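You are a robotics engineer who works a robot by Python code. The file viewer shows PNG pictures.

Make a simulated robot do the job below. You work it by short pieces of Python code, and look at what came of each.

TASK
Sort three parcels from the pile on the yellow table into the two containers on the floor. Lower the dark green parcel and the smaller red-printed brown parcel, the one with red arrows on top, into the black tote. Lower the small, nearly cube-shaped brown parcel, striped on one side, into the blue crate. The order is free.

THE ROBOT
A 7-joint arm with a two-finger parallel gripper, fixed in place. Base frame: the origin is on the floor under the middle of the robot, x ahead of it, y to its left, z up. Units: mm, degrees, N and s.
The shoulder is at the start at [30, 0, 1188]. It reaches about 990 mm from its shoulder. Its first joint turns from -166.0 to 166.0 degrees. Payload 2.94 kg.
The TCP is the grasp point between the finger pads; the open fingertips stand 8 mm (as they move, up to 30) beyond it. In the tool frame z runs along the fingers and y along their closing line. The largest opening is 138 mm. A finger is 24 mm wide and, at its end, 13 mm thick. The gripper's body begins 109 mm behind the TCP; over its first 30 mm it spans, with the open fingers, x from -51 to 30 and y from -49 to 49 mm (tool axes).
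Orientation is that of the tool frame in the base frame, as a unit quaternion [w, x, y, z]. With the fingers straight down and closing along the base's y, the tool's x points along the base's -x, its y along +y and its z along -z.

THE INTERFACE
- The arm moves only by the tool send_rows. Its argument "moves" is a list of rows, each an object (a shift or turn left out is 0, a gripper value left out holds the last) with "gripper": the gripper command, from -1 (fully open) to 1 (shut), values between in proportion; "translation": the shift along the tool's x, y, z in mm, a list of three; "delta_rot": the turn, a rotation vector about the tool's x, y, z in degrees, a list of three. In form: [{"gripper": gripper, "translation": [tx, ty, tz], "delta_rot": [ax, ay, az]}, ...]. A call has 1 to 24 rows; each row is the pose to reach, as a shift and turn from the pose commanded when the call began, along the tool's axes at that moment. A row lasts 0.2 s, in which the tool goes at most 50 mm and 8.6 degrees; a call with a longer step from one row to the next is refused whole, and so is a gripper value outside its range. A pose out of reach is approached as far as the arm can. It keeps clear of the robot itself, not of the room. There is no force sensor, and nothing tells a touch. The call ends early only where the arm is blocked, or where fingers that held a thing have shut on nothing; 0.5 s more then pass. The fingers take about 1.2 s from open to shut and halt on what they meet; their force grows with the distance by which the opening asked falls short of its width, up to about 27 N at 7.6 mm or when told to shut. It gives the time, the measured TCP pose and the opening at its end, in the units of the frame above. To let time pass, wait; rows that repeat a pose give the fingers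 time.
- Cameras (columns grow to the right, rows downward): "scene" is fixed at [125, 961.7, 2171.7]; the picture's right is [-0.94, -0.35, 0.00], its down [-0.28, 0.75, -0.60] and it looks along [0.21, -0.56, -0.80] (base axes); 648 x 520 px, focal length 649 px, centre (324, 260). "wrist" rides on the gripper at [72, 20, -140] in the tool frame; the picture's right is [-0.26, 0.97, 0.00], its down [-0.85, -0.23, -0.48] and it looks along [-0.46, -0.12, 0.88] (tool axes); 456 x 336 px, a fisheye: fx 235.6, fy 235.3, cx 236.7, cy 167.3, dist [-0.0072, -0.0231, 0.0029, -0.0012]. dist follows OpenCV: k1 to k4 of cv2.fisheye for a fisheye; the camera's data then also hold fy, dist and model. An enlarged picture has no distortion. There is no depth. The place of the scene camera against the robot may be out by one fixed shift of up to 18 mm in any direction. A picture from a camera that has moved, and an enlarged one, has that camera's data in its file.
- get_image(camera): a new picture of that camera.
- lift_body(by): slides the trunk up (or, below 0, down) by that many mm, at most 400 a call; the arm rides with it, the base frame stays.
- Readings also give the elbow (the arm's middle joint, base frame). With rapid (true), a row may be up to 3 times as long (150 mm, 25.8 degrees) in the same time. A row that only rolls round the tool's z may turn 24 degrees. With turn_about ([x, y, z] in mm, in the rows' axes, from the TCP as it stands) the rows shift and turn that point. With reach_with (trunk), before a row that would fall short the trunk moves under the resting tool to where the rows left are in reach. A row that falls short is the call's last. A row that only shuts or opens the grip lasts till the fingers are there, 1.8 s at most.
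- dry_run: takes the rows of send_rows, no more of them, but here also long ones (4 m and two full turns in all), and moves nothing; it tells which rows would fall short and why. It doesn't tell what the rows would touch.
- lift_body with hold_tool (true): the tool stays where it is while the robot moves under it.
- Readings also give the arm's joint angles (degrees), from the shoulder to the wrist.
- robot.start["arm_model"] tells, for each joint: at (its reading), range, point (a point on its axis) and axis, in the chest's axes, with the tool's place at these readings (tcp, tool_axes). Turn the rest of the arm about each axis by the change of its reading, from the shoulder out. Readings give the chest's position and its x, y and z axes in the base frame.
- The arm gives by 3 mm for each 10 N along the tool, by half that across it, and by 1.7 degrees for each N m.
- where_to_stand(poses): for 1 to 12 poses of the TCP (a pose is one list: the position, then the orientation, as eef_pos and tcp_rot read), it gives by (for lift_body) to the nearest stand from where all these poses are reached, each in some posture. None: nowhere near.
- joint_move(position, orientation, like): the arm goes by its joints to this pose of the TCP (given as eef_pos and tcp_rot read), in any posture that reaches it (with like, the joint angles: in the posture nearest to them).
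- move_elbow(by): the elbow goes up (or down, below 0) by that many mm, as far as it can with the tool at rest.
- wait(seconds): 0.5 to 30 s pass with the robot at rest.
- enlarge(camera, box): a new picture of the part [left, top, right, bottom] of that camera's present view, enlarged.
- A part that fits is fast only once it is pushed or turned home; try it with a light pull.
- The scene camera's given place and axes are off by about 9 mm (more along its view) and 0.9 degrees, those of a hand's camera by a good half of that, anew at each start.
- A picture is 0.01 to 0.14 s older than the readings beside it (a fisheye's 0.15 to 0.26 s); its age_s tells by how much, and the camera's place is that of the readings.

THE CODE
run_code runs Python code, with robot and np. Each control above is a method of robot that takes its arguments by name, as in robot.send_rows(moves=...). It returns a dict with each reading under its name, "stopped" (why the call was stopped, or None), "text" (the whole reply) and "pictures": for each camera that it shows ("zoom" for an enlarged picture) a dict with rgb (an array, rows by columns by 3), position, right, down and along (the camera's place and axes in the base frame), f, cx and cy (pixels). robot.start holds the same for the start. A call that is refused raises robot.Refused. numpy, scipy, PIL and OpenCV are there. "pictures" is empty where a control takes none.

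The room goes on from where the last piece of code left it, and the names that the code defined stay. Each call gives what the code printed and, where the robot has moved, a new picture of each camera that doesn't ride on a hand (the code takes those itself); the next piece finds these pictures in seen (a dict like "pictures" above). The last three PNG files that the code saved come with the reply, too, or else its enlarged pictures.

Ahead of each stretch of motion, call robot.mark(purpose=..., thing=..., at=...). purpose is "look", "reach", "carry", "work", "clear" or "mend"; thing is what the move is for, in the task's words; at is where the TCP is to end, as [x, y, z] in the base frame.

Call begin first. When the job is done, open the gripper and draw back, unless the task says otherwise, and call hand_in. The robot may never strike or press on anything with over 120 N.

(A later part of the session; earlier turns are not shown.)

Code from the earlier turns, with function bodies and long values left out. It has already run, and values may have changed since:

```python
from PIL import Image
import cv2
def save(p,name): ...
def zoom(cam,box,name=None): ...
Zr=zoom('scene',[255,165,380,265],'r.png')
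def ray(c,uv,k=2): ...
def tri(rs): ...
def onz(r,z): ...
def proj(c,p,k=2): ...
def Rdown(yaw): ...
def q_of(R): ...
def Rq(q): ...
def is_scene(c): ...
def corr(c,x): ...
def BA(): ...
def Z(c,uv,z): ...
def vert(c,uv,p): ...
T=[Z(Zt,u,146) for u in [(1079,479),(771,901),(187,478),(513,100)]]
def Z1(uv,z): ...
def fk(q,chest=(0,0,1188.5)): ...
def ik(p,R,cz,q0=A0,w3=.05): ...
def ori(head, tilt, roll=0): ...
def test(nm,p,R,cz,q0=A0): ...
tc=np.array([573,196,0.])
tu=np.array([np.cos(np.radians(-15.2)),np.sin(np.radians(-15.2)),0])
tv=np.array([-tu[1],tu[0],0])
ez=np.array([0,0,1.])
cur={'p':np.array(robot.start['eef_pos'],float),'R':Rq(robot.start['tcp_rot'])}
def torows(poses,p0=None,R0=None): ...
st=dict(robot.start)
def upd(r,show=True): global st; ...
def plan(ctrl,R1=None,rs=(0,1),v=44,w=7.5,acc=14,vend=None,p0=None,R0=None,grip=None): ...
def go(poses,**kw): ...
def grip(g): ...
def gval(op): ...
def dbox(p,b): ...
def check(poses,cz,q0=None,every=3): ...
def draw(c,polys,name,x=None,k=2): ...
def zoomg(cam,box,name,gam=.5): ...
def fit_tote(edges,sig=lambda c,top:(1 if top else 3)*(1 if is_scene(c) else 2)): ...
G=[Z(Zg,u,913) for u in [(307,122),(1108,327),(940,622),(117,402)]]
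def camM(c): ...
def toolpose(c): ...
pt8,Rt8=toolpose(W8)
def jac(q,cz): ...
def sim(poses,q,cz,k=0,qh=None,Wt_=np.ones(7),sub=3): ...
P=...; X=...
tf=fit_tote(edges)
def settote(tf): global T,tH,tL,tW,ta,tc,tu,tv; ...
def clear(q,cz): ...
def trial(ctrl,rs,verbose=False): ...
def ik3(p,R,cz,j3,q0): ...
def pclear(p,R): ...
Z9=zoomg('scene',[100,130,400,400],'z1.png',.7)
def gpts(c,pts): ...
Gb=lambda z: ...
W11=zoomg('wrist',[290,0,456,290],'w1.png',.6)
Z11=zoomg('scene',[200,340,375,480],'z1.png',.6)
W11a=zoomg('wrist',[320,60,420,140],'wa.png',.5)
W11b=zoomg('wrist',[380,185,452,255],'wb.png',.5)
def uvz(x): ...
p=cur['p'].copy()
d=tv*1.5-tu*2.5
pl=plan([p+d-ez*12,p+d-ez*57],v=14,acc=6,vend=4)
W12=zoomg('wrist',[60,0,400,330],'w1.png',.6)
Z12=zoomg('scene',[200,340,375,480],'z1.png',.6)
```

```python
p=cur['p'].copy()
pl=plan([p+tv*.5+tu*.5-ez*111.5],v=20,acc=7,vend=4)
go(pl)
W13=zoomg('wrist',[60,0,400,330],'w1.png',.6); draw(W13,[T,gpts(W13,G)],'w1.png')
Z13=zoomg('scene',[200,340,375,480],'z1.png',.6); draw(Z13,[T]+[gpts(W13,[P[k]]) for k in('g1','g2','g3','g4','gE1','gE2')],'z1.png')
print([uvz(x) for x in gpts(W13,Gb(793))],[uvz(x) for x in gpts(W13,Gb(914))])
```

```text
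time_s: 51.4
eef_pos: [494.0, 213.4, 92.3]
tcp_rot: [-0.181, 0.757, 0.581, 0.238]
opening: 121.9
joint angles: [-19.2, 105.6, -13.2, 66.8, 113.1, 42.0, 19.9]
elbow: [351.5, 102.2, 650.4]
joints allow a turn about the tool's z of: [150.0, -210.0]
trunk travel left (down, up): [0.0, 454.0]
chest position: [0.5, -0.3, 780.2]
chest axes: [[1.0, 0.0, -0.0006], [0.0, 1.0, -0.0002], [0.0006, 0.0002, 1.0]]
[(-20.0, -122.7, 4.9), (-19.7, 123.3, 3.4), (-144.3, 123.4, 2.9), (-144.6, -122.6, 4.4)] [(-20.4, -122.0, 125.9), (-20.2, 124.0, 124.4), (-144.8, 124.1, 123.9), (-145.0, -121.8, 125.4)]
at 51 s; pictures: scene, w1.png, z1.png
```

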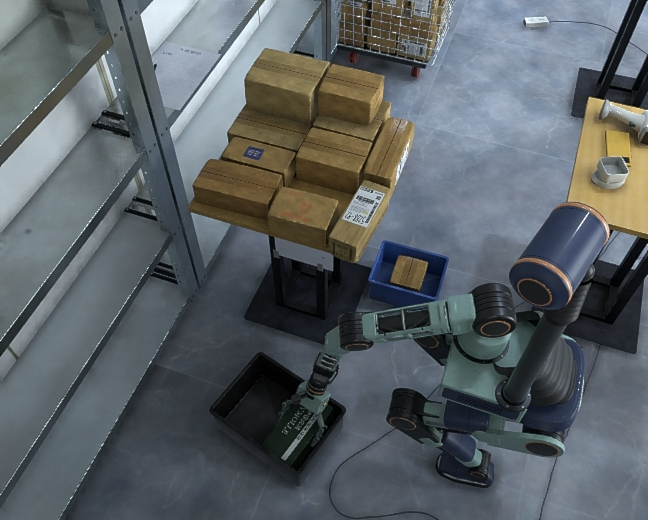

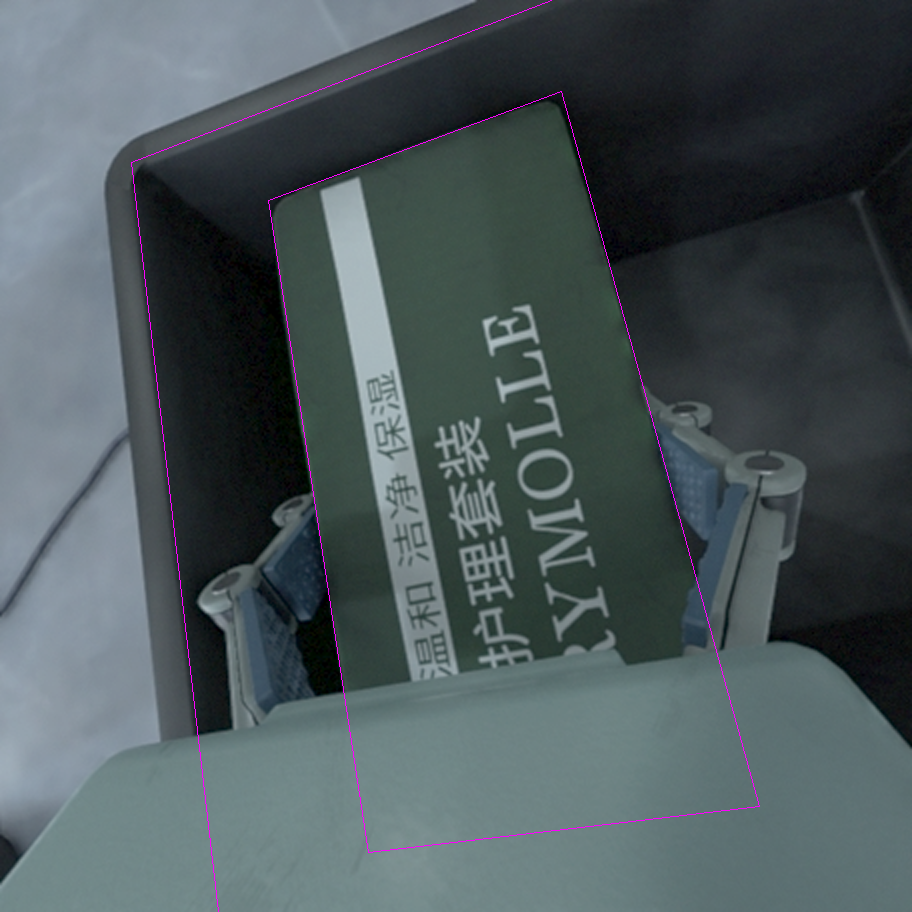

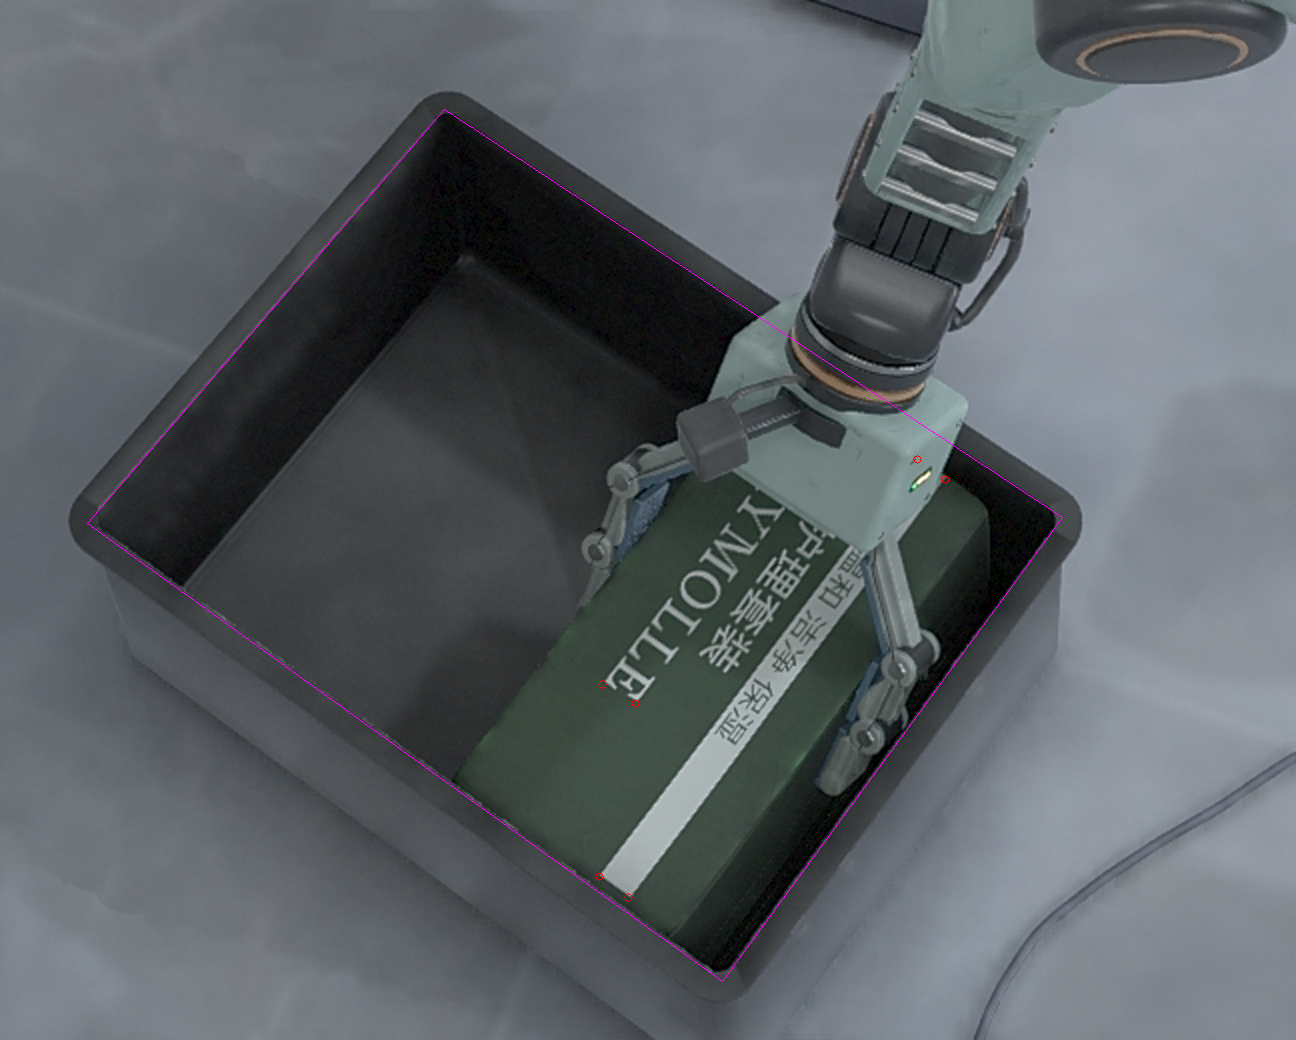

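```python
Rr=[Z(Zr,u,800) for u in [(280,222),(872,372),(742,682),(128,518)]];rc=np.mean(Rr,0);print(np.array(Rr),rc)
ry=1.3; ru=np.array([np.cos(np.radians(ry)),np.sin(np.radians(ry)),0]); tilt=22
for v_ in (-20,-32):
    best=None
    for a in range(30,90,2):
        q,e=ik(tc+tu*a+tv*v_+ez*59,ori(ta,tilt),780,np.array([-20,110,0,40,-30,20,60.]))
        if e>0.5: break
        best=(a,q)
    print(v_,best)
Rd=ori(ry,tilt,0);zr=Rd.apply([0,0,1]);gr=rc-ru*20-ez*23;prr=gr-zr*85
p=cur['p'].copy();R0=cur['R']
pl=plan([p+ez*140,p+[10,30,480],[520,200,900],prr-zr*90,prr],Rd,rs=(.12,.85),v=48,w=8.3,grip=lambda t:gval(131) if t<.2 else -1)
qs=sim(pl,st['joint angles'],780)
def hclear(p,R): return round(min(dbox(p+R.apply(o),([380,-680,695],[955,-55,805])) for o in ([0,82,10],[0,-82,10],[0,95,-55],[0,-95,-55],[100,30,-150],[72,20,-135],[-51,0,-125],[0,0,0])))
for ps,q in zip(pl,qs): print(ps[0],q,hclear(*ps[:2]),*clear(q,780))
print(len(pl))
q1=sim(plan([gr],p0=prr,R0=Rd),qs[-1],780)[-1]
Rd2=ori(ta,tilt,0);pr=tc+tu*56-tv*30
pl3=plan([gr+ez*150,[590,180,930],pr+[0,30,600],pr+ez*230],Rd2,p0=gr,R0=Rd,rs=(.15,.7))+plan([pr+ez*59],p0=pr+ez*230,R0=Rd2,v=20)
for ps,q in list(zip(pl3,sim(pl3,q1,780)))[::-2][::-1]: print(ps[0],q,hclear(*ps[:2]),*clear(q,780))
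```

```text
[[ 680.2 -189.6  800. ]
 [ 508.6 -193.8  800. ]
 [ 504.7  -80.3  800. ]
 [ 677.5  -76.7  800. ]] [ 592.8 -135.1  800. ]
-20 (54, array([-20.8, 118. ,  -0. ,  27.6, -38.8,  20.5,  70.9]))
-32 (62, array([-19.3, 118. ,  -0.1,  27.6, -38.2,  20. ,  69. ]))
[494.  213.4 100.1] [-19.3 104.4 -13.2  68.4 113.   42.5  19.6] 488 [170.3 210.5 390.1] [354.  104.9 658.3]
[494.1 213.6 120.9] [-19.7 100.7 -13.2  73.2 113.7  43.2  18.1] 471 [170.  199.3 370.3] [359.9 109.5 680.2]
[494.2 214.1 154.8] [-20.3  95.1 -13.4  80.2 114.2  44.1  16.6] 443 [174.3 184.7 338.6] [366.3 116.  715. ]
[494.7 215.4 199.8] [-21.2  87.9 -13.9  88.1 113.9  45.   16. ] 408 [180.6 173.2 297.4] [369.5 123.  759.8]
[495.4 217.5 246.2] [-22.6  80.7 -14.9  94.9 112.3  45.2  16.2] 376 [188.3 169.1 256.4] [366.4 130.2 805.4]
[496.2 220.1 292.5] [-24.8  73.5 -16.7 100.3 108.6  44.5  16.6] 352 [205.1 167.1 218.4] [355.9 139.9 850.8]
[497.3 223.2 338.9] [-27.5  66.4 -18.9 104.5 103.4  43.3  18.1] 324 [230.4 165.2 187.6] [339.3 148.5 894.4]
[498.5 226.9 385.1] [-30.6  59.5 -21.5 107.4  96.4  42.1  20.8] 287 [260.9 164.7 168.9] [317.3 155.5 935.1]
[499.9 230.7 431.4] [-34.3  53.1 -24.8 109.1  87.9  41.3  24.7] 254 [293.7 167.  167. ] [291.1 160.9 971.6]
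[501.4 233.3 477.7] [-38.6  47.1 -28.7 109.8  78.4  41.5  29.1] 228 [326.  178.7 178.7] [ 262.4  164.4 1003. ]
[503.  234.4 524.1] [-43.3  41.8 -33.3 109.4  68.4  42.8  33.2] 212 [356.  191.5 191.5] [ 233.1  165.4 1029.3]
[504.7 234.2 570.5] [-48.   37.1 -38.  108.1  58.6  45.   36.5] 207 [382.2 204.6 204.6] [ 205.2  163.3 1051. ]
[506.6 232.6 616.8] [-52.5  32.8 -42.4 106.   49.3  47.8  38.7] 213 [404.1 226.  225.7] [ 179.9  157.8 1068.8]
[508.6 229.6 662.7] [-56.5  29.  -46.1 103.2  40.7  51.2  39.7] 212 [421.5 253.8 244.8] [ 158.2  149.3 1083.4]
[510.7 225.1 708.8] [-59.9  25.5 -49.   99.9  32.9  54.9  39.5] 201 [435.1 285.2 257.4] [ 140.1  138.4 1095.4]
[512.9 218.7 754.7] [-62.5  22.2 -51.1  96.   26.   59.   38.1] 189 [445.2 318.  263.3] [ 125.6  126.  1105.2]
[514.7 205.9 799.2] [-64.1  18.9 -52.6  92.4  19.9  63.   35.1] 174 [452.4 346.9 258.4] [ 114.   111.  1113.8]
[516.  183.9 840. ] [-64.8  15.5 -53.7  89.4  14.5  66.5  30.6] 164 [457.8 368.7 241.2] [ 104.1   92.9 1121.5]
[516.5 152.2 873.7] [-64.7  11.7 -54.6  87.8   9.8  68.8  24.7] 138 [462.6 380.8 218.1] [  94.6   71.5 1128.6]
[516.  112.8 898. ] [-64.    7.6 -55.6  87.7   5.6  69.8  18. ] 116 [467.4 384.2 191.7] [  84.6   47.8 1134.3]
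[514.9  69.  913. ] [-62.8   3.6 -56.7  88.6   2.1  69.6  10.9] 104 [472.4 381.8 164.3] [  74.4   23.9 1138.1]
[513.3  23.2 920.5] [-61.    0.3 -58.3  89.9  -0.1  68.7   3.5] 105 [477.3 376.3 139.4] [  64.9    3.  1139.9]
[512.6 -23.1 923.4] [-58.2  -0.9 -61.2  90.3   0.9  68.2  -4.6] 109 [479.1 371.7 122.6] [  61.1   -6.6 1140.2]
[514.3 -69.3 920.2] [-53.7   1.7 -65.9  89.5   6.9  68.4 -14.5] 106 [473.5 367.5 115.4] [  69.6    1.3 1139.5]
[ 520.7 -110.9  905.3] [-45.6   7.5 -68.6  89.2  16.6  68.1 -26.4] 91 [456.4 352.4 100.3] [  94.1   20.  1135.3]
[ 530.6 -131.6  881.3] [-38.9  12.  -67.4  90.3  23.   66.4 -33.2] 67 [438.3 328.3  76.1] [ 118.    30.5 1129.4]
[ 538.1 -136.   862.8] [-36.3  14.2 -66.2  91.5  25.9  64.5 -35.8] 48 [428.3 309.9  57.7] [ 130.6   35.2 1125.6]
[ 540.9 -136.3  855.8] [-35.7  15.  -65.7  92.   26.7  63.7 -36.5] 42 [425.1 303.   50.8] [ 134.7   36.8 1124.2]
28
[ 572.8 -135.4  785. ] [-28.9  23.  -59.9  95.3  36.   56.6 -42.8] 0 [385.6 232.2   0. ] [ 181.2   49.8 1104.7]
[ 573.3 -126.2  841.3] [-31.4  20.9 -62.5  88.5  31.9  63.9 -37.4] 27 [397.5 288.5  36.3] [ 168.1   48.9 1110.6]
[576.2 -72.3 907.4] [-38.9  19.  -64.8  79.7  26.9  72.  -26.7] 93 [413.5 352.1 102.4] [ 151.6   58.4 1115.5]
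[580.8  11.6 928.2] [-49.7  19.6 -66.2  76.   23.   74.1 -13.5] 114 [426.6 377.2 140.1] [ 140.4   81.9 1114.5]
[586.7  97.3 916.7] [-58.1  23.5 -66.4  74.4  22.1  73.3  -1.6] 124 [432.5 391.3 188.9] [ 139.2  116.1 1104.6]
[595.5 160.8 860.2] [-62.9  29.4 -65.3  77.7  24.   67.3   6.6] 141 [434.5 381.5 222.6] [ 143.7  154.  1086.8]
[604.5 180.2 776.2] [-63.7  35.  -62.9  85.   27.7  57.3   9.5] 146 [430.3 335.9 234.9] [ 154.3  183.1 1066. ]
[611.3 179.3 689.2] [-61.6  40.9 -58.6  91.2  32.9  47.3   9.5] 146 [417.4 289.1 234.1] [ 174.1  205.2 1040.6]
[615.5 175.9 602. ] [-58.   47.5 -52.5  94.7  38.9  38.    8.4] 150 [397.2 260.3 238.7] [ 201.1  222.5 1008. ]
[618.2 171.2 514.8] [-53.   54.5 -44.9  95.4  45.   29.1   5.7] 190 [369.2 252.8 243.8] [234.  231.  969.3]
[619.9 165.6 427.6] [-47.1  62.2 -36.4  93.3  50.1  20.5   1.7] 255 [333.7 247.7 247.4] [270.5 228.8 923.5]
[620.8 159.4 340.5] [-41.3  71.4 -28.9  87.9  53.5  13.2  -1.3] 307 [296.7 255.9 261.8] [304.4 219.  866.8]
[621.1 153.3 260.9] [-37.3  81.4 -24.7  79.8  55.    8.9  -2.1] 364 [272.5 261.1 297.1] [325.5 207.2 803. ]
[621.2 150.8 230. ] [-36.4  85.9 -24.1  75.7  55.4   8.2  -1.7] 389 [267.4 262.7 315.1] [329.3 202.9 774.7]
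[621.2 150.8 204. ] [-36.2  90.1 -24.6  71.6  55.9   8.3  -0.4] 411 [266.  266.2 333.3] [328.8 201.3 748.5]
[621.2 150.8 164.3] [-36.6  97.1 -26.8  64.3  56.7   9.6   2.7] 446 [264.7 274.  362.8] [323.1 198.2 705.2]
[621.2 150.8 124.7] [-37.2 105.2 -31.2  55.2  57.4  12.3   8.3] 481 [264.6 287.4 394.1] [311.3 191.4 657.6]
[621.2 150.8  85. ] [-37.1 114.8 -38.9  43.   57.1  16.5  18. ] 518 [267.2 303.7 426.9] [294.7 173.5 605. ]
[621.2 150.8  59. ] [-34.8 122.6 -47.8  30.6  55.   20.7  29.2] 542 [264.8 312.  448.8] [283.4 145.3 566.9]
at 51 s; pictures: none, as the robot has not moved
```

```python
def after(qpre):
    q1=sim(plan([gr],p0=prr,R0=Rd),qpre,780)[-1];q3=sim(pl3,q1,780)
    return q3[-1],np.min([clear(q,780)[0] for q in q3[8:]],0),round(min(abs(q[5]) for q in q3))
for rs in ((.1,.5),(.3,.9),(.5,.95)):
  for xx in (520,640):
    pl=plan([p+ez*140,[(494+xx)/2,220,570],[xx,180,900],prr-zr*90,prr],Rd,rs=rs,v=48,w=8.3)
    qs=sim(pl,st['joint angles'],780);print(rs,xx,len(pl),qs[-1],np.min([clear(q,780)[0] for q in qs[:-7]],0),*after(qs[-1]))
for j3 in (-30,-20,-10,0):
    qp,e=ik3(prr,Rd,780,j3,[10,15,j3,90,10,60,-20]);print(j3,qp,*after(qp))
```

```text
(0.1, 0.5) 520 32 [-102.7  -18.2 -106.8   92.   -15.8   61.    -4.5] [169.9 171.7 164. ] [-190.9 -118.6 -153.7   30.6  -81.5   26.2   83.4] [113.7 143.7 188.9] 24
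(0.1, 0.5) 640 32 [-37.6  16.2 -69.   92.   28.7  64.4 -37.9] [169.9 171.1 161.5] [-35.4 123.1 -50.1  30.6  58.7  21.3  28. ] [267.3 247.7 188.8] 9
(0.3, 0.9) 520 29 [-27.8  11.8 -54.4  92.   21.5  62.2 -32.6] [169.9 128.  128. ] [-32.7 120.8 -39.5  30.6  40.8  18.8  34.3] [250.5 247.7 188.9] 6
(0.3, 0.9) 640 29 [-23.2  10.7 -48.6  92.   19.4  61.7 -31.1] [169.9 127.7 127.7] [-31.5 120.1 -35.5  30.6  33.1  18.   37.5] [245.1 247.7 188.9] 6
(0.5, 0.95) 520 31 [-20.3  10.1 -44.9  92.   18.2  61.4 -30.2] [169.9 118.7 118.7] [-30.8 119.6 -33.   30.6  28.3  17.6  39.7] [242.  247.7 188.9] 6
(0.5, 0.95) 640 31 [-18.9   9.9 -43.1  92.   17.7  61.3 -29.8] [169.9 118.8 118.8] [-30.5 119.4 -31.9  30.6  26.   17.5  40.7] [240.7 247.5 188.9] 5
-30 [ -7.8   8.6 -30.   92.   14.4  60.7 -27.4] [-28.  118.3 -24.   30.6   9.   16.7  49. ] [230.9 244.7 188.9] 5
-20 [  1.    8.  -20.   92.   12.3  60.4 -25.8] [-26.1 117.6 -18.3  30.6  -3.7  16.6  55.3] [223.8 240.  188.9] 5
-10 [  9.8   7.6 -10.   92.   10.3  60.1 -24.3] [-24.2 117.2 -12.6  30.6 -16.1  16.9  61.5] [216.5 233.5 188.9] 5
0 [ 18.7   7.5   0.   92.    8.5  59.9 -22.9] [-22.2 116.9  -6.9  30.6 -28.2  17.6  67.2] [208.4 226.2 188.9] 6
at 51 s; pictures: none, as the robot has not moved
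```

```python
p=cur['p'].copy();R0=cur['R']
robot.mark(purpose='clear',thing='dark green parcel in the black tote',at=(p+ez*190).tolist())
go([(p,R0,gval(132))]+plan([p+tu*1.5+ez*190],v=40,acc=12))
Z14=zoomg('scene',[200,340,375,480],'z1.png',.6); draw(Z14,[T],'z1.png')
W14=zoomg('wrist',[130,20,450,300],'w1.png',.6); draw(W14,[T,gpts(W13,G)],'w1.png')
pl=plan([[560,220,570],[640,180,900],prr-zr*90,prr],Rd,rs=(.12,.9),v=49,w=8.4,acc=18,grip=-1)
qs=sim(pl,st['joint angles'],780)
for ps,q in zip(pl,qs): print(ps[0],q,hclear(*ps[:2]),*clear(q,780))
print(len(pl),robot.dry_run(moves=torows(pl[:24]))['text'])
```

```text
time_s: 54.1
eef_pos: [493.9, 213.5, 283.2]
tcp_rot: [-0.179, 0.758, 0.581, 0.238]
opening: 132.5
joint angles: [-23.1, 75.1, -16.0, 100.4, 111.3, 46.0, 17.6]
elbow: [361.3, 130.3, 839.0]
joints allow a turn about the tool's z of: [240.0, -230.0]
trunk travel left (down, up): [0.0, 454.0]
chest position: [0.2, -0.4, 779.9]
chest axes: [[1.0, 0.0, 0.0], [0.0, 1.0, 0.0], [0.0, 0.0, 1.0]]
[496.3 213.7 293.5] [-23.2  73.7 -16.3 101.2 110.4  46.   18.4] 340 [195.3 156.9 214.3] [359.9 130.9 849.4]
[502.6 214.2 320.8] [-23.6  69.9 -17.1 103.  107.5  45.9  21.1] 323 [202.8 151.  192.6] [354.2 130.4 873.2]
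[512.6 214.8 364.2] [-24.3  63.9 -18.5 105.3 102.4  45.7  26.4] 300 [219.  141.5 161.4] [342.3 128.7 909.2]
[523.5 215.1 411.3] [-25.6  57.8 -20.8 106.4  95.6  45.8  32.5] 264 [242.1 132.6 135.9] [325.3 127.9 945. ]
[534.5 214.9 458.5] [-28.   52.1 -24.  106.   86.6  46.4  38.2] 227 [269.9 128.6 128.6] [304.3 130.2 976.3]
[545.5 214.2 505.6] [-30.9  47.3 -27.9 104.1  77.2  48.1  43.5] 195 [296.2 135.6 135.6] [ 282.9  132.8 1001.8]
[556.6 213.  552.7] [-33.9  43.4 -31.8 101.   67.9  51.   47.5] 174 [318.9 144.2 144.2] [ 262.9  134.6 1021.7]
[567.7 211.  599.7] [-36.5  40.3 -35.3  96.6  59.4  54.7  50. ] 169 [336.8 159.3 159.3] [ 246.1  135.  1036.6]
[578.4 208.3 645. ] [-38.3  38.  -38.1  91.5  52.   59.   50.7] 172 [349.3 187.8 186.1] [ 233.7  134.1 1047. ]
[588.7 204.9 687.9] [-39.4  36.5 -40.   85.7  45.9  63.6  49.9] 176 [357.  222.4 208.8] [ 225.6  132.3 1053.9]
[598.7 200.6 729.6] [-39.7  35.5 -41.2  79.5  40.8  68.3  47.8] 184 [360.6 259.1 225.3] [ 221.4  129.7 1058. ]
[607.7 193.7 770.7] [-39.3  34.9 -41.9  73.   36.5  73.1  44.4] 176 [361.3 295.3 234.3] [ 220.   125.9 1060.7]
[613.6 180.3 810.9] [-38.3  34.  -42.3  67.2  32.8  77.5  39.6] 160 [361.4 327.9 232.3] [ 218.7  119.5 1064.4]
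[614.8 158.3 848.6] [-37.   32.3 -42.7  63.3  29.4  80.8  33. ] 149 [363.9 350.7 217.6] [ 214.4  110.  1071. ]
[609.8 126.3 880.5] [-36.1  29.1 -43.3  62.7  25.8  82.2  24.6] 121 [372.6 361.9 196.4] [ 203.1   97.  1082.3]
[598.1  85.9 903.4] [-35.7  24.4 -44.   66.   21.8  81.   15. ] 100 [389.  370.3 171.8] [ 182.7   80.6 1097.8]
[582.1  42.2 916.3] [-35.7  18.8 -44.8  71.5  17.7  78.    5.5] 95 [409.4 374.2 147.7] [ 156.8   61.4 1113. ]
[563.9  -2.3 922.1] [-35.2  13.2 -45.7  77.4  14.   74.5  -3.4] 103 [429.5 373.6 128.2] [ 130.1   40.7 1125.1]
[546.8 -47.5 923. ] [-33.4   8.6 -46.6  82.4  11.8  71.4 -12.1] 107 [445.4 370.5 118.1] [ 108.    21.8 1132.5]
[533.2 -93.  915.1] [-30.1   6.4 -48.1  86.1  12.3  68.9 -20.6] 101 [452.9 362.2 110. ] [  96.8    9.4 1135.3]
[ 530.6 -127.6  889.7] [-26.1   7.8 -49.6  89.2  15.9  66.  -27.4] 75 [446.1 336.9  84.7] [ 105.     7.8 1133.7]
[ 537.5 -135.8  864.9] [-24.3  10.  -49.5  91.3  18.7  62.9 -30.5] 51 [436.3 312.1  59.9] [ 117.3   10.9 1130.8]
[ 540.9 -136.3  855.8] [-23.9  10.8 -49.3  92.   19.6  61.7 -31.3] 42 [432.4 303.   50.8] [ 122.2   12.4 1129.5]
23 every row is in reach
at 54 s; pictures: scene, z1.png, w1.png
```

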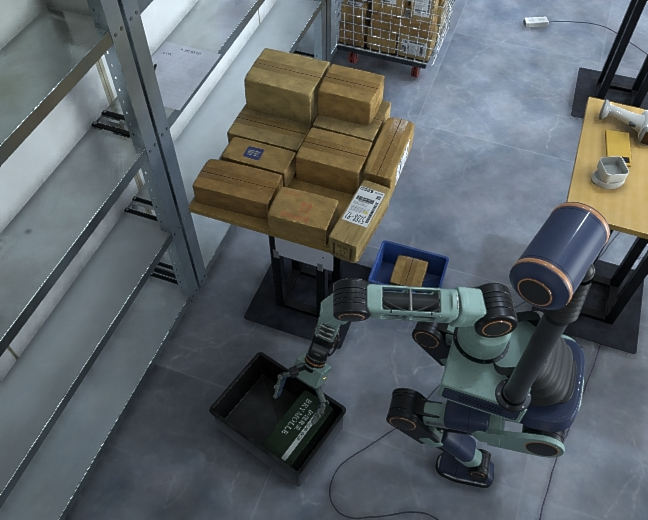

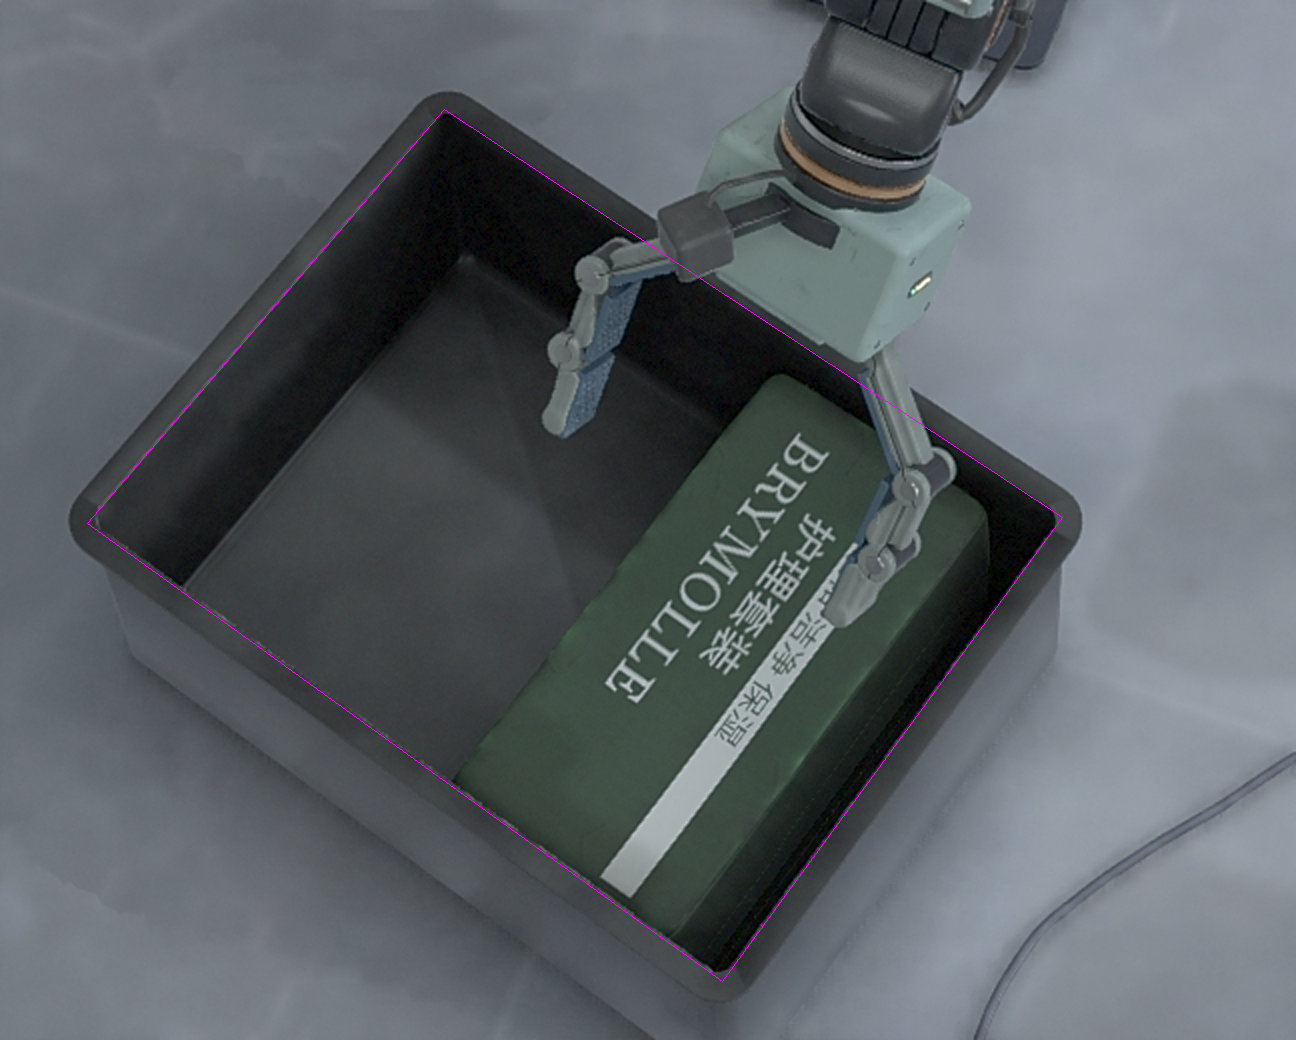

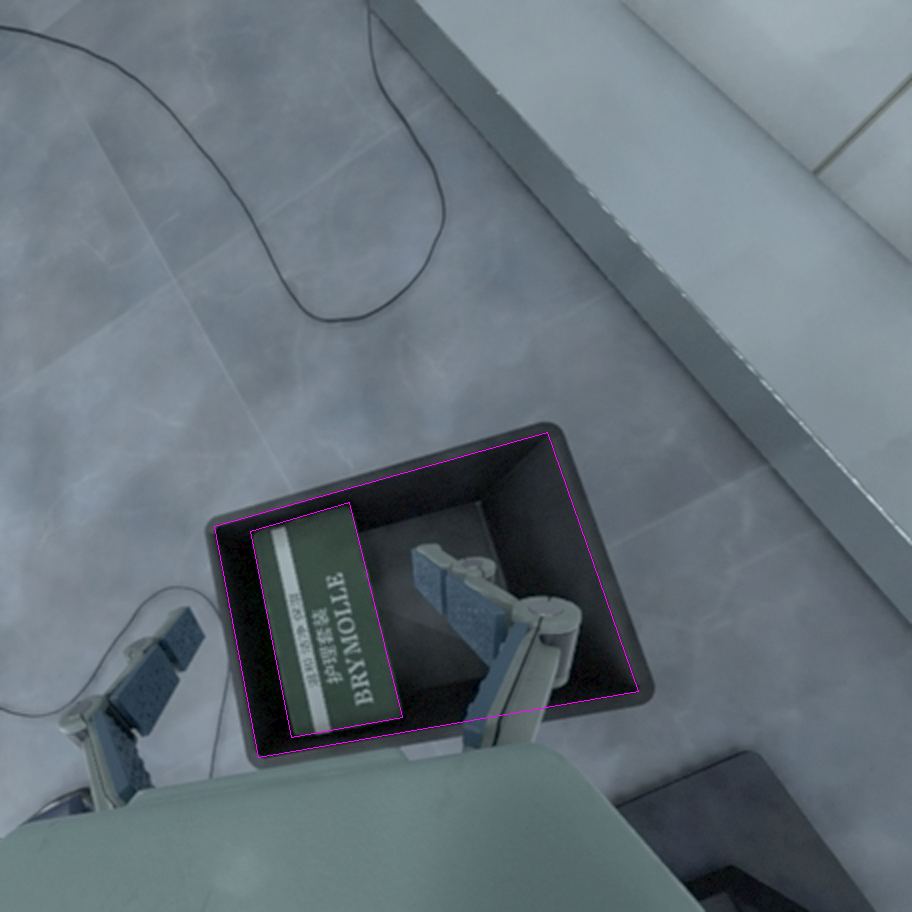

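```python
Gt=gpts(W13,Gb(914))
robot.mark(purpose='reach',thing='smaller red-printed brown parcel with red arrows',at=gr.tolist())
go(pl)
W15=zoom('wrist',[90,40,400,300]); draw(W15,[Rr]+[[P[k]] for k in('ra1','ra2','rb1','rb2')],'w1.png')
Z15=zoom('scene',[235,110,415,270]); draw(Z15,[Rr],'z1.png')
```

```text
time_s: 59.1
eef_pos: [543.6, -139.6, 853.6]
tcp_rot: [0.189, -0.011, 0.982, 0.004]
opening: 137.7
joint angles: [-20.9, 11.2, -46.8, 91.5, 19.9, 61.8, -31.8]
elbow: [126.4, 9.3, 1132.0]
joints allow a turn about the tool's z of: [230.0, -140.0]
trunk travel left (down, up): [0.0, 454.0]
chest position: [0.2, -0.4, 780.1]
chest axes: [[1.0, 0.0, -0.0001], [0.0, 1.0, 0.0], [0.0001, 0.0, 1.0]]
{'position': array([ 423.8, -122.2,  957.2]), 'right': array([0.2, 1. , 0.1]), 'down': array([ 0.6, -0.2,  0.8]), 'along': array([ 0.8, -0.1, -0.6]), 'f': 245.9, 'cx': 209.1, 'cy': 222.2, 'age_s': 0.172} (456, 456, 3)
{'position': array([ 125. ,  961.7, 2171.7]), 'right': array([-0.9, -0.3,  0. ]), 'down': array([-0.3,  0.8, -0.6]), 'along': array([ 0.2, -0.6, -0.8]), 'f': 2108.0, 'cx': 320.8, 'cy': 487.5, 'age_s': 0.128} (520, 648, 3)
at 59 s; pictures: scene, w1.png, z1.png
```

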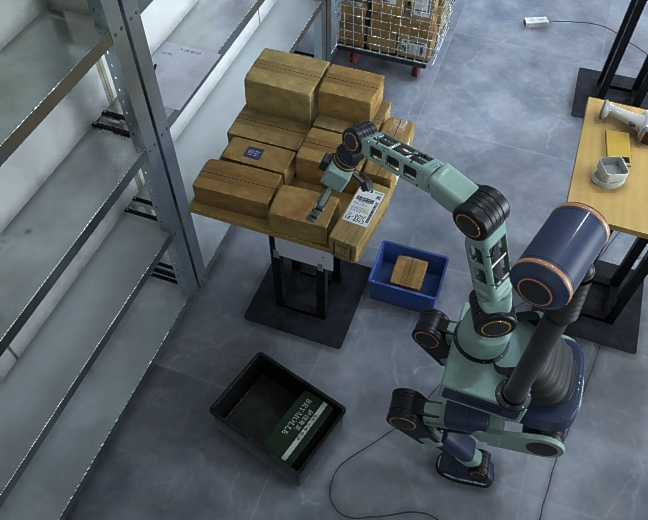

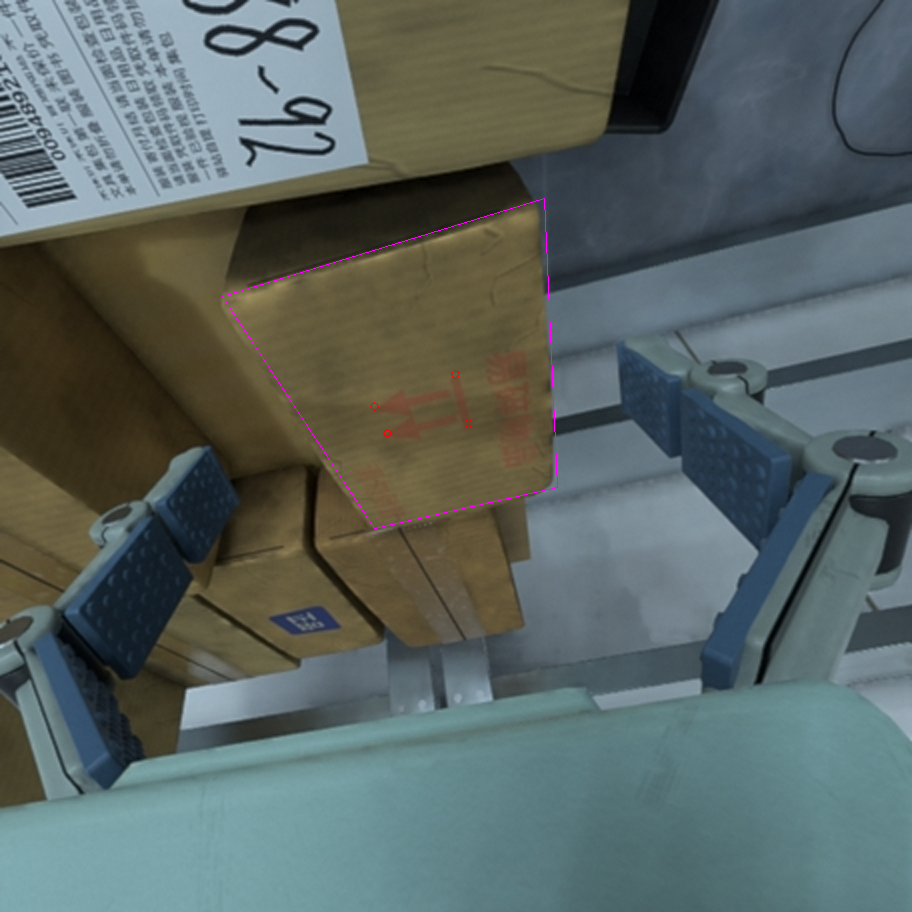

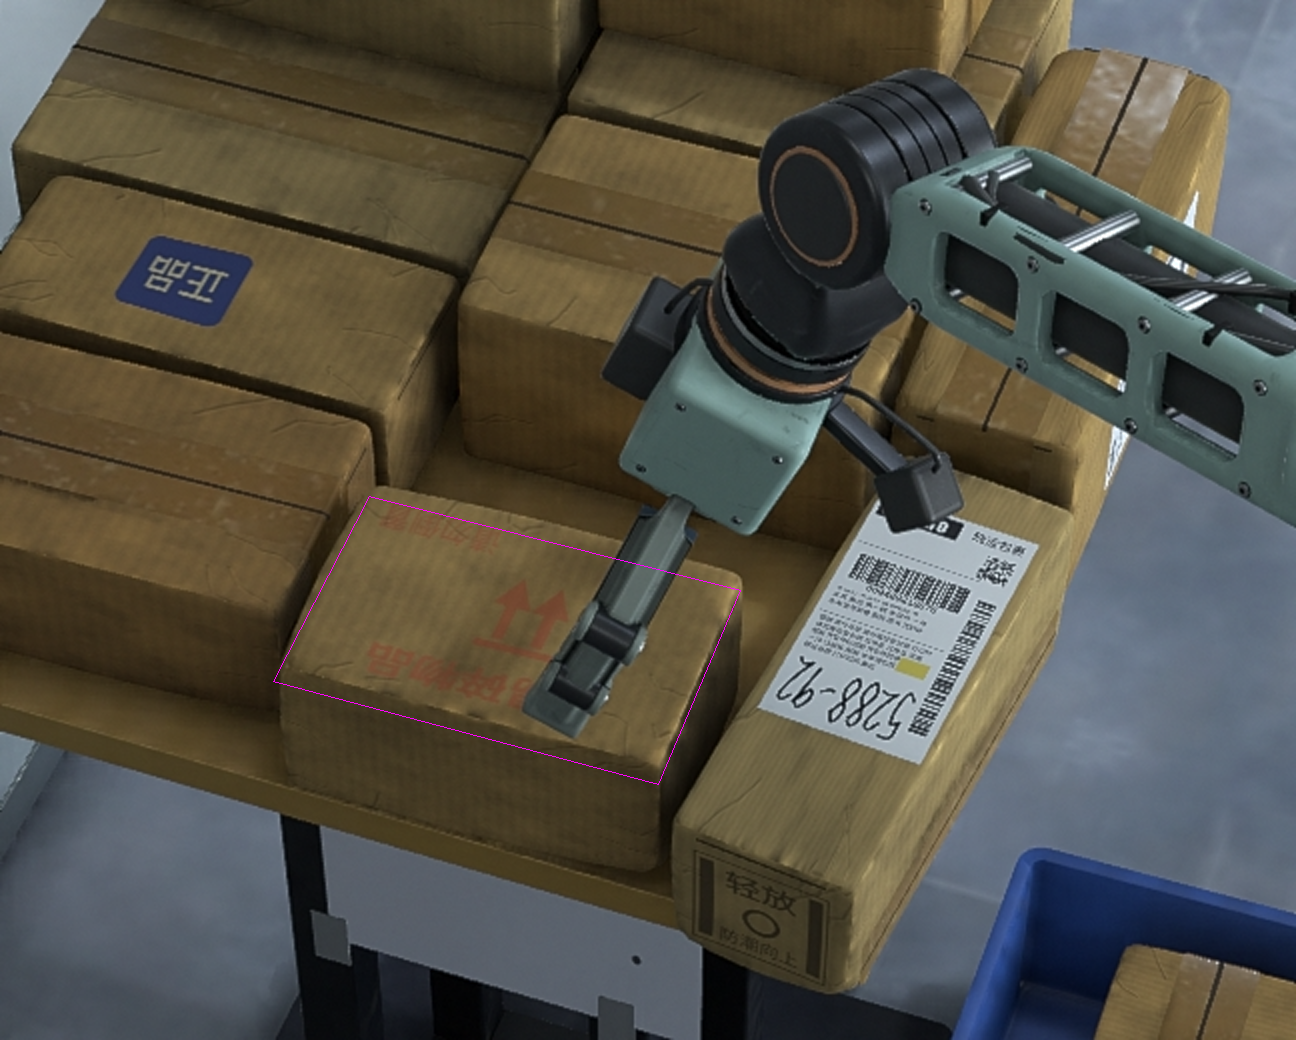

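```python
print(proj(corr(Z15,X),P['l2']),proj(corr(Z15,X),P['ra1']),proj(corr(Z15,X),Rr[0]))
Zr2=zoom('scene',[255,165,380,265]); draw(Zr2,[Rr]+[[P[k]] for k in('ra1','ra2','rb1','rb2','l1','l2','l3')],'z1.png')
g=lambda c:cv2.cvtColor(c['rgb'],cv2.COLOR_RGB2GRAY).astype(np.float32)
print(cv2.phaseCorrelate(g(Zr)[340:520,380:560],g(Zr2)[340:520,380:560]),cv2.phaseCorrelate(g(Zr)[120:380,40:220],g(Zr2)[120:380,40:220]))
print(toolpose(W15)[0],(toolpose(W15)[1]*Rd.inv()).as_rotvec(degrees=True))
```

```text
[758.1 707.6] [518.9 593.5] [368.6 495.5]
{'position': array([ 125. ,  961.7, 2171.7]), 'right': array([-0.9, -0.3,  0. ]), 'down': array([-0.3,  0.8, -0.6]), 'along': array([ 0.2, -0.6, -0.8]), 'f': 3362.4, 'cx': 357.7, 'cy': 493.3, 'age_s': 0.128} (520, 648, 3)
((-0.012504968091164415, 0.017381639376395697), 0.9446939482512298) ((-0.1711882555613755, -0.02719476790721842), 0.5435320336141704)
[ 543.9 -137.8  854.8] [ 0.1 -0.2  0.2]
at 59 s; pictures: z1.png
```

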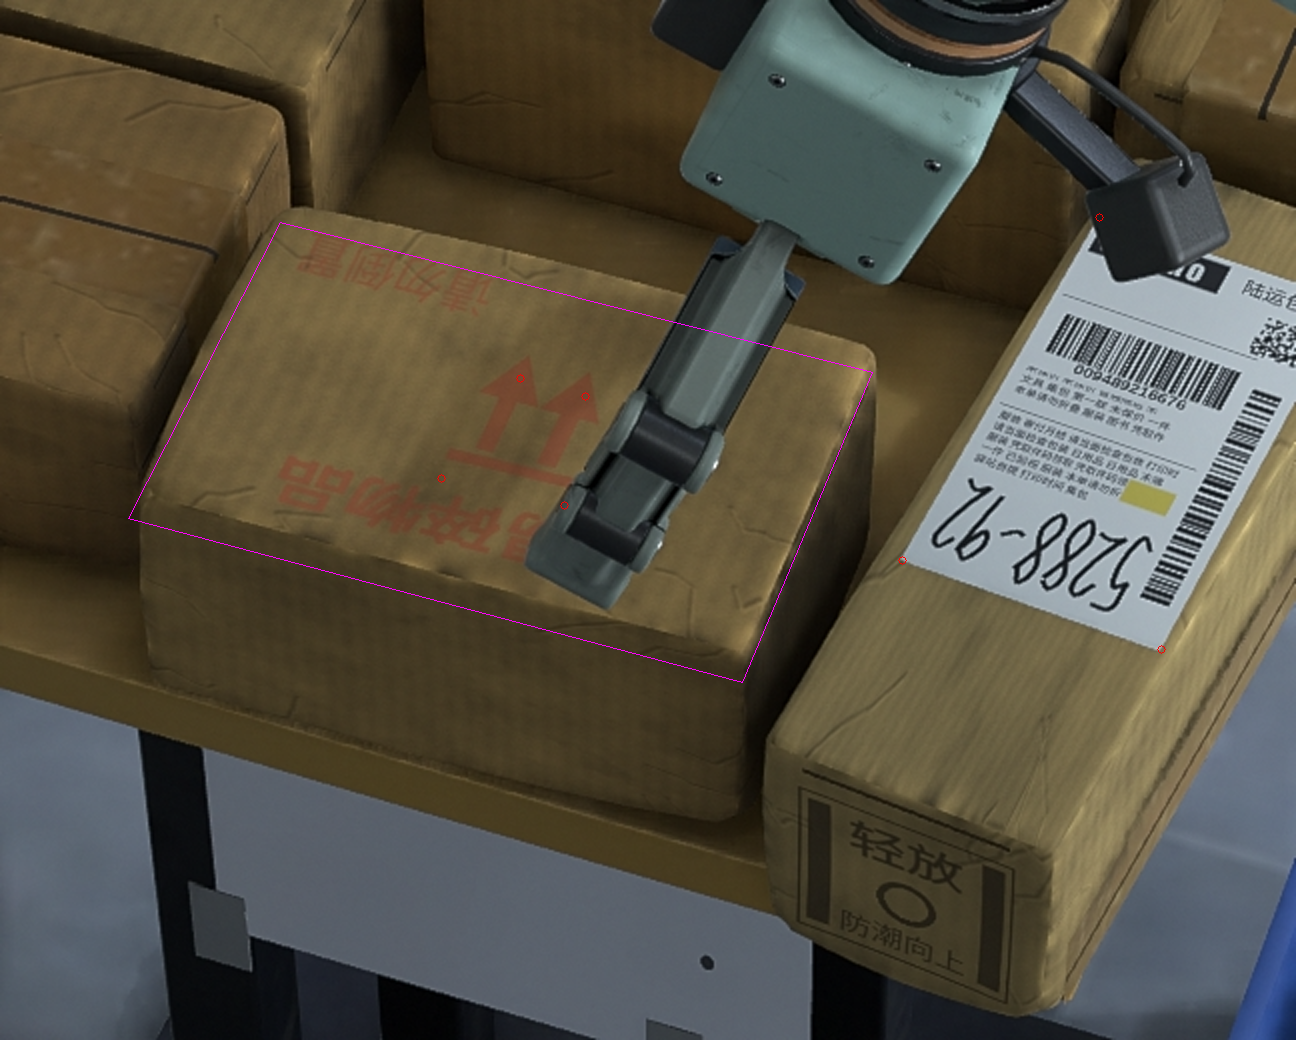

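```python
W16=zoom('wrist',[90,40,400,300]); draw(W16,[Rr]+[[P[k]] for k in('ra1','ra2','rb1','rb2','l2')],'w1.png')
W16b=zoom('wrist',[140,60,330,210],'w2.png')
Zr3=zoom('scene',[255,165,380,265]); draw(Zr3,[[P[k]] for k in('ra1','ra2','rb1','rb2','l1','l2','l3')],'z1.png')
```

```text
{'position': array([ 423.8, -122.2,  957.2]), 'right': array([0.2, 1. , 0.1]), 'down': array([ 0.6, -0.2,  0.8]), 'along': array([ 0.8, -0.1, -0.6]), 'f': 245.9, 'cx': 209.1, 'cy': 222.2, 'age_s': 0.172} (456, 456, 3)
{'position': array([ 423.8, -122.2,  957.2]), 'right': array([0.2, 1. , 0.1]), 'down': array([ 0.6, -0.2,  0.8]), 'along': array([ 0.8, -0.1, -0.6]), 'f': 490.2, 'cx': 232.4, 'cy': 309.3, 'age_s': 0.172} (456, 456, 3)
{'position': array([ 125. ,  961.7, 2171.7]), 'right': array([-0.9, -0.3,  0. ]), 'down': array([-0.3,  0.8, -0.6]), 'along': array([ 0.2, -0.6, -0.8]), 'f': 3362.4, 'cx': 357.7, 'cy': 493.3, 'age_s': 0.128} (520, 648, 3)
at 59 s; pictures: w1.png, w2.png, z1.png
```

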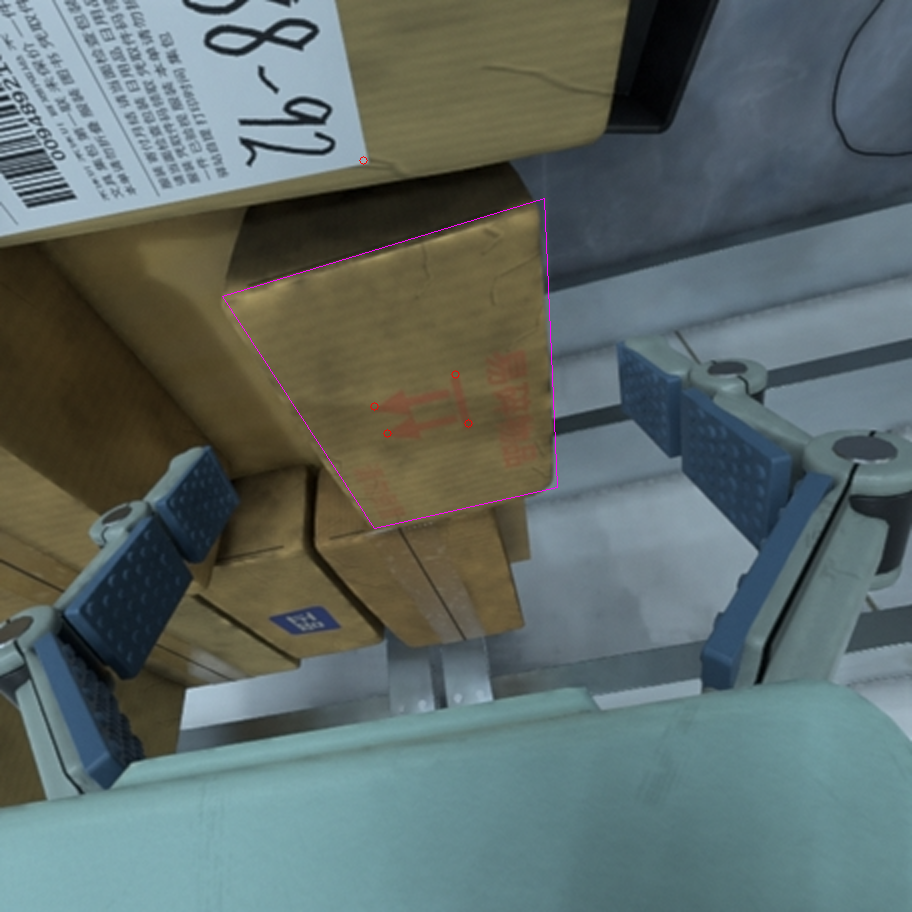

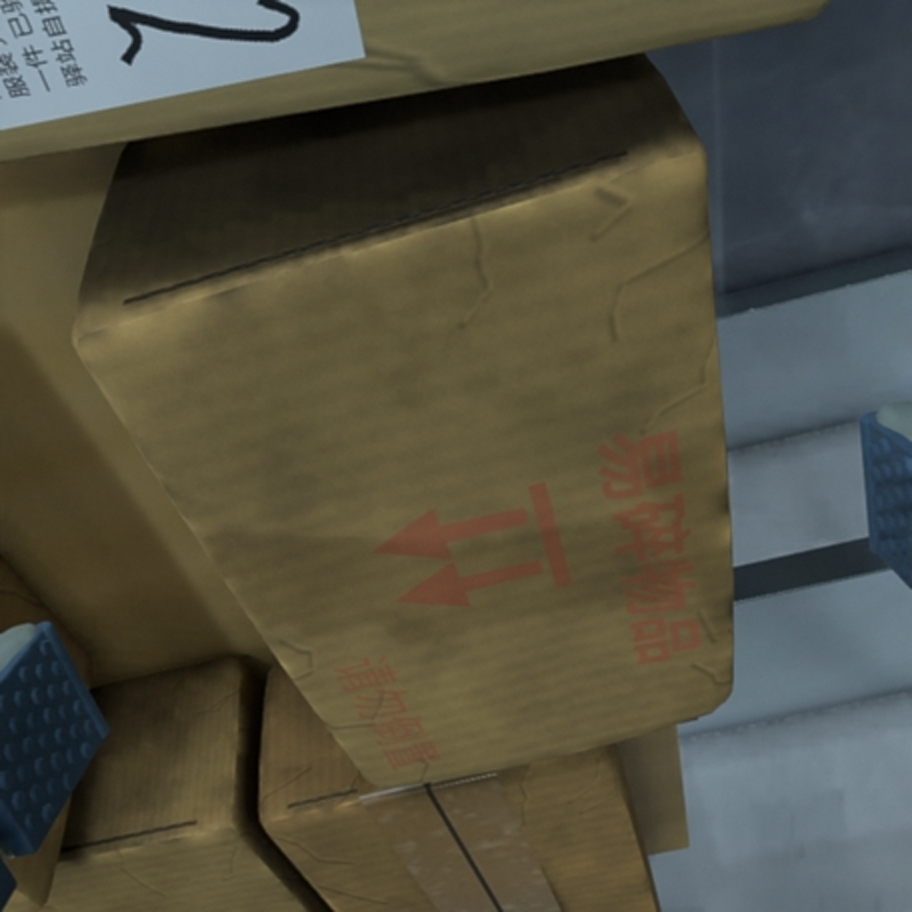

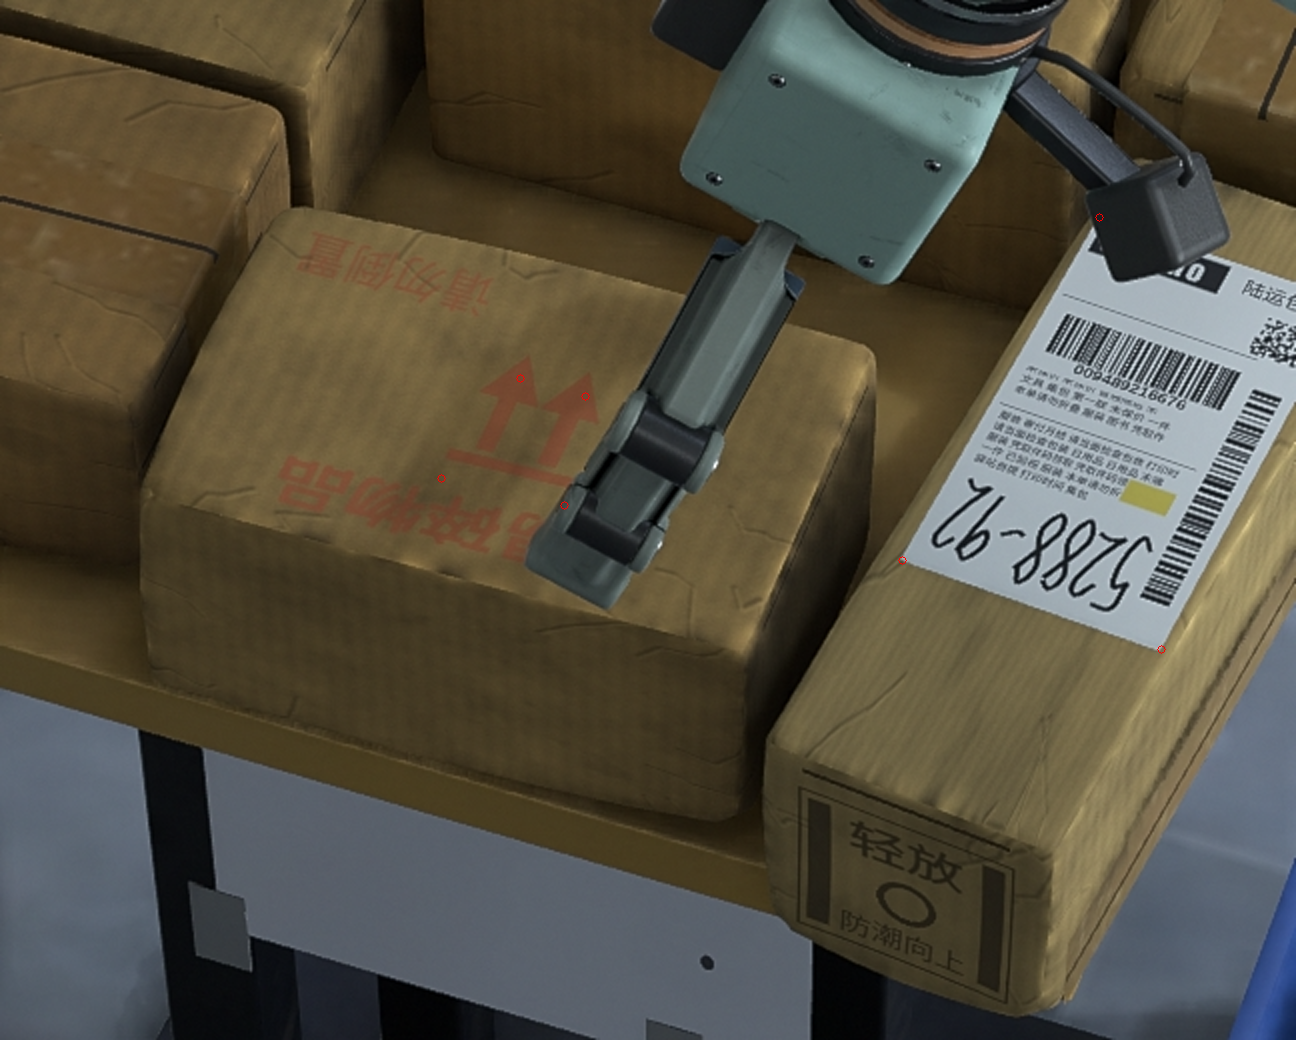

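```python
mk=[[P[k]] for k in('ra1','ra2','rb1','rb2','l1','l2','l3')]
draw(Z9,mk,'old.png',k=4); im=np.array(Image.open('old.png'))[400:1040,1400:2400]; save(im,'old.png')
print(tri([ray(corr(Zr3,X),(527,356)),ray(corr(W16b,X),(394,601))]),tri([ray(corr(Zr3,X),(589,373)),ray(corr(W16b,X),(372,551))]),tri([ray(corr(Zr3,X),(902,561)),ray(corr(W16b,X),(365,56))]),P['ra1'],P['ra2'],P['l2'])
upd(robot.wait(seconds=0.5))
W17=zoom('wrist',[140,60,330,210]);draw(W17,mk[:4]+mk[5:6],'w2.png')
Zr4=zoom('scene',[255,165,380,265]); draw(Zr4,mk,'z1.png')
```

```text
(array([ 595.6, -161. ,  804.8]), array([1.8, 1.8])) (array([ 577.6, -160.9,  805. ]), array([1.8, 1.8])) (array([ 478.6, -131.3,  803. ]), array([0.4, 0.4])) [ 597.2 -158.4  800.5] [ 578.8 -159.1  799.7] [ 478.9 -132.6  801.4]
time_s: 59.8
eef_pos: [543.4, -140.8, 853.0]
tcp_rot: [0.192, -0.011, 0.981, 0.003]
opening: 137.7
joint angles: [-21.1, 11.2, -46.8, 91.5, 19.8, 61.7, -31.6]
elbow: [124.7, 10.1, 1127.9]
trunk travel left (down, up): [0.0, 454.0]
chest position: [0.2, -0.4, 780.1]
chest axes: [[1.0, 0.0, 0.0], [0.0, 1.0, 0.0], [0.0, 0.0, 1.0]]
{'position': array([ 423.8, -122. ,  957.3]), 'right': array([0.2, 1. , 0.1]), 'down': array([ 0.6, -0.2,  0.8]), 'along': array([ 0.8, -0.1, -0.6]), 'f': 490.2, 'cx': 232.4, 'cy': 309.3, 'age_s': 0.183} (456, 456, 3)
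{'position': array([ 125. ,  961.7, 2171.7]), 'right': array([-0.9, -0.3,  0. ]), 'down': array([-0.3,  0.8, -0.6]), 'along': array([ 0.2, -0.6, -0.8]), 'f': 3362.4, 'cx': 357.7, 'cy': 493.3, 'age_s': 0.106} (520, 648, 3)
at 60 s; pictures: scene, old.png, w2.png, z1.png
```

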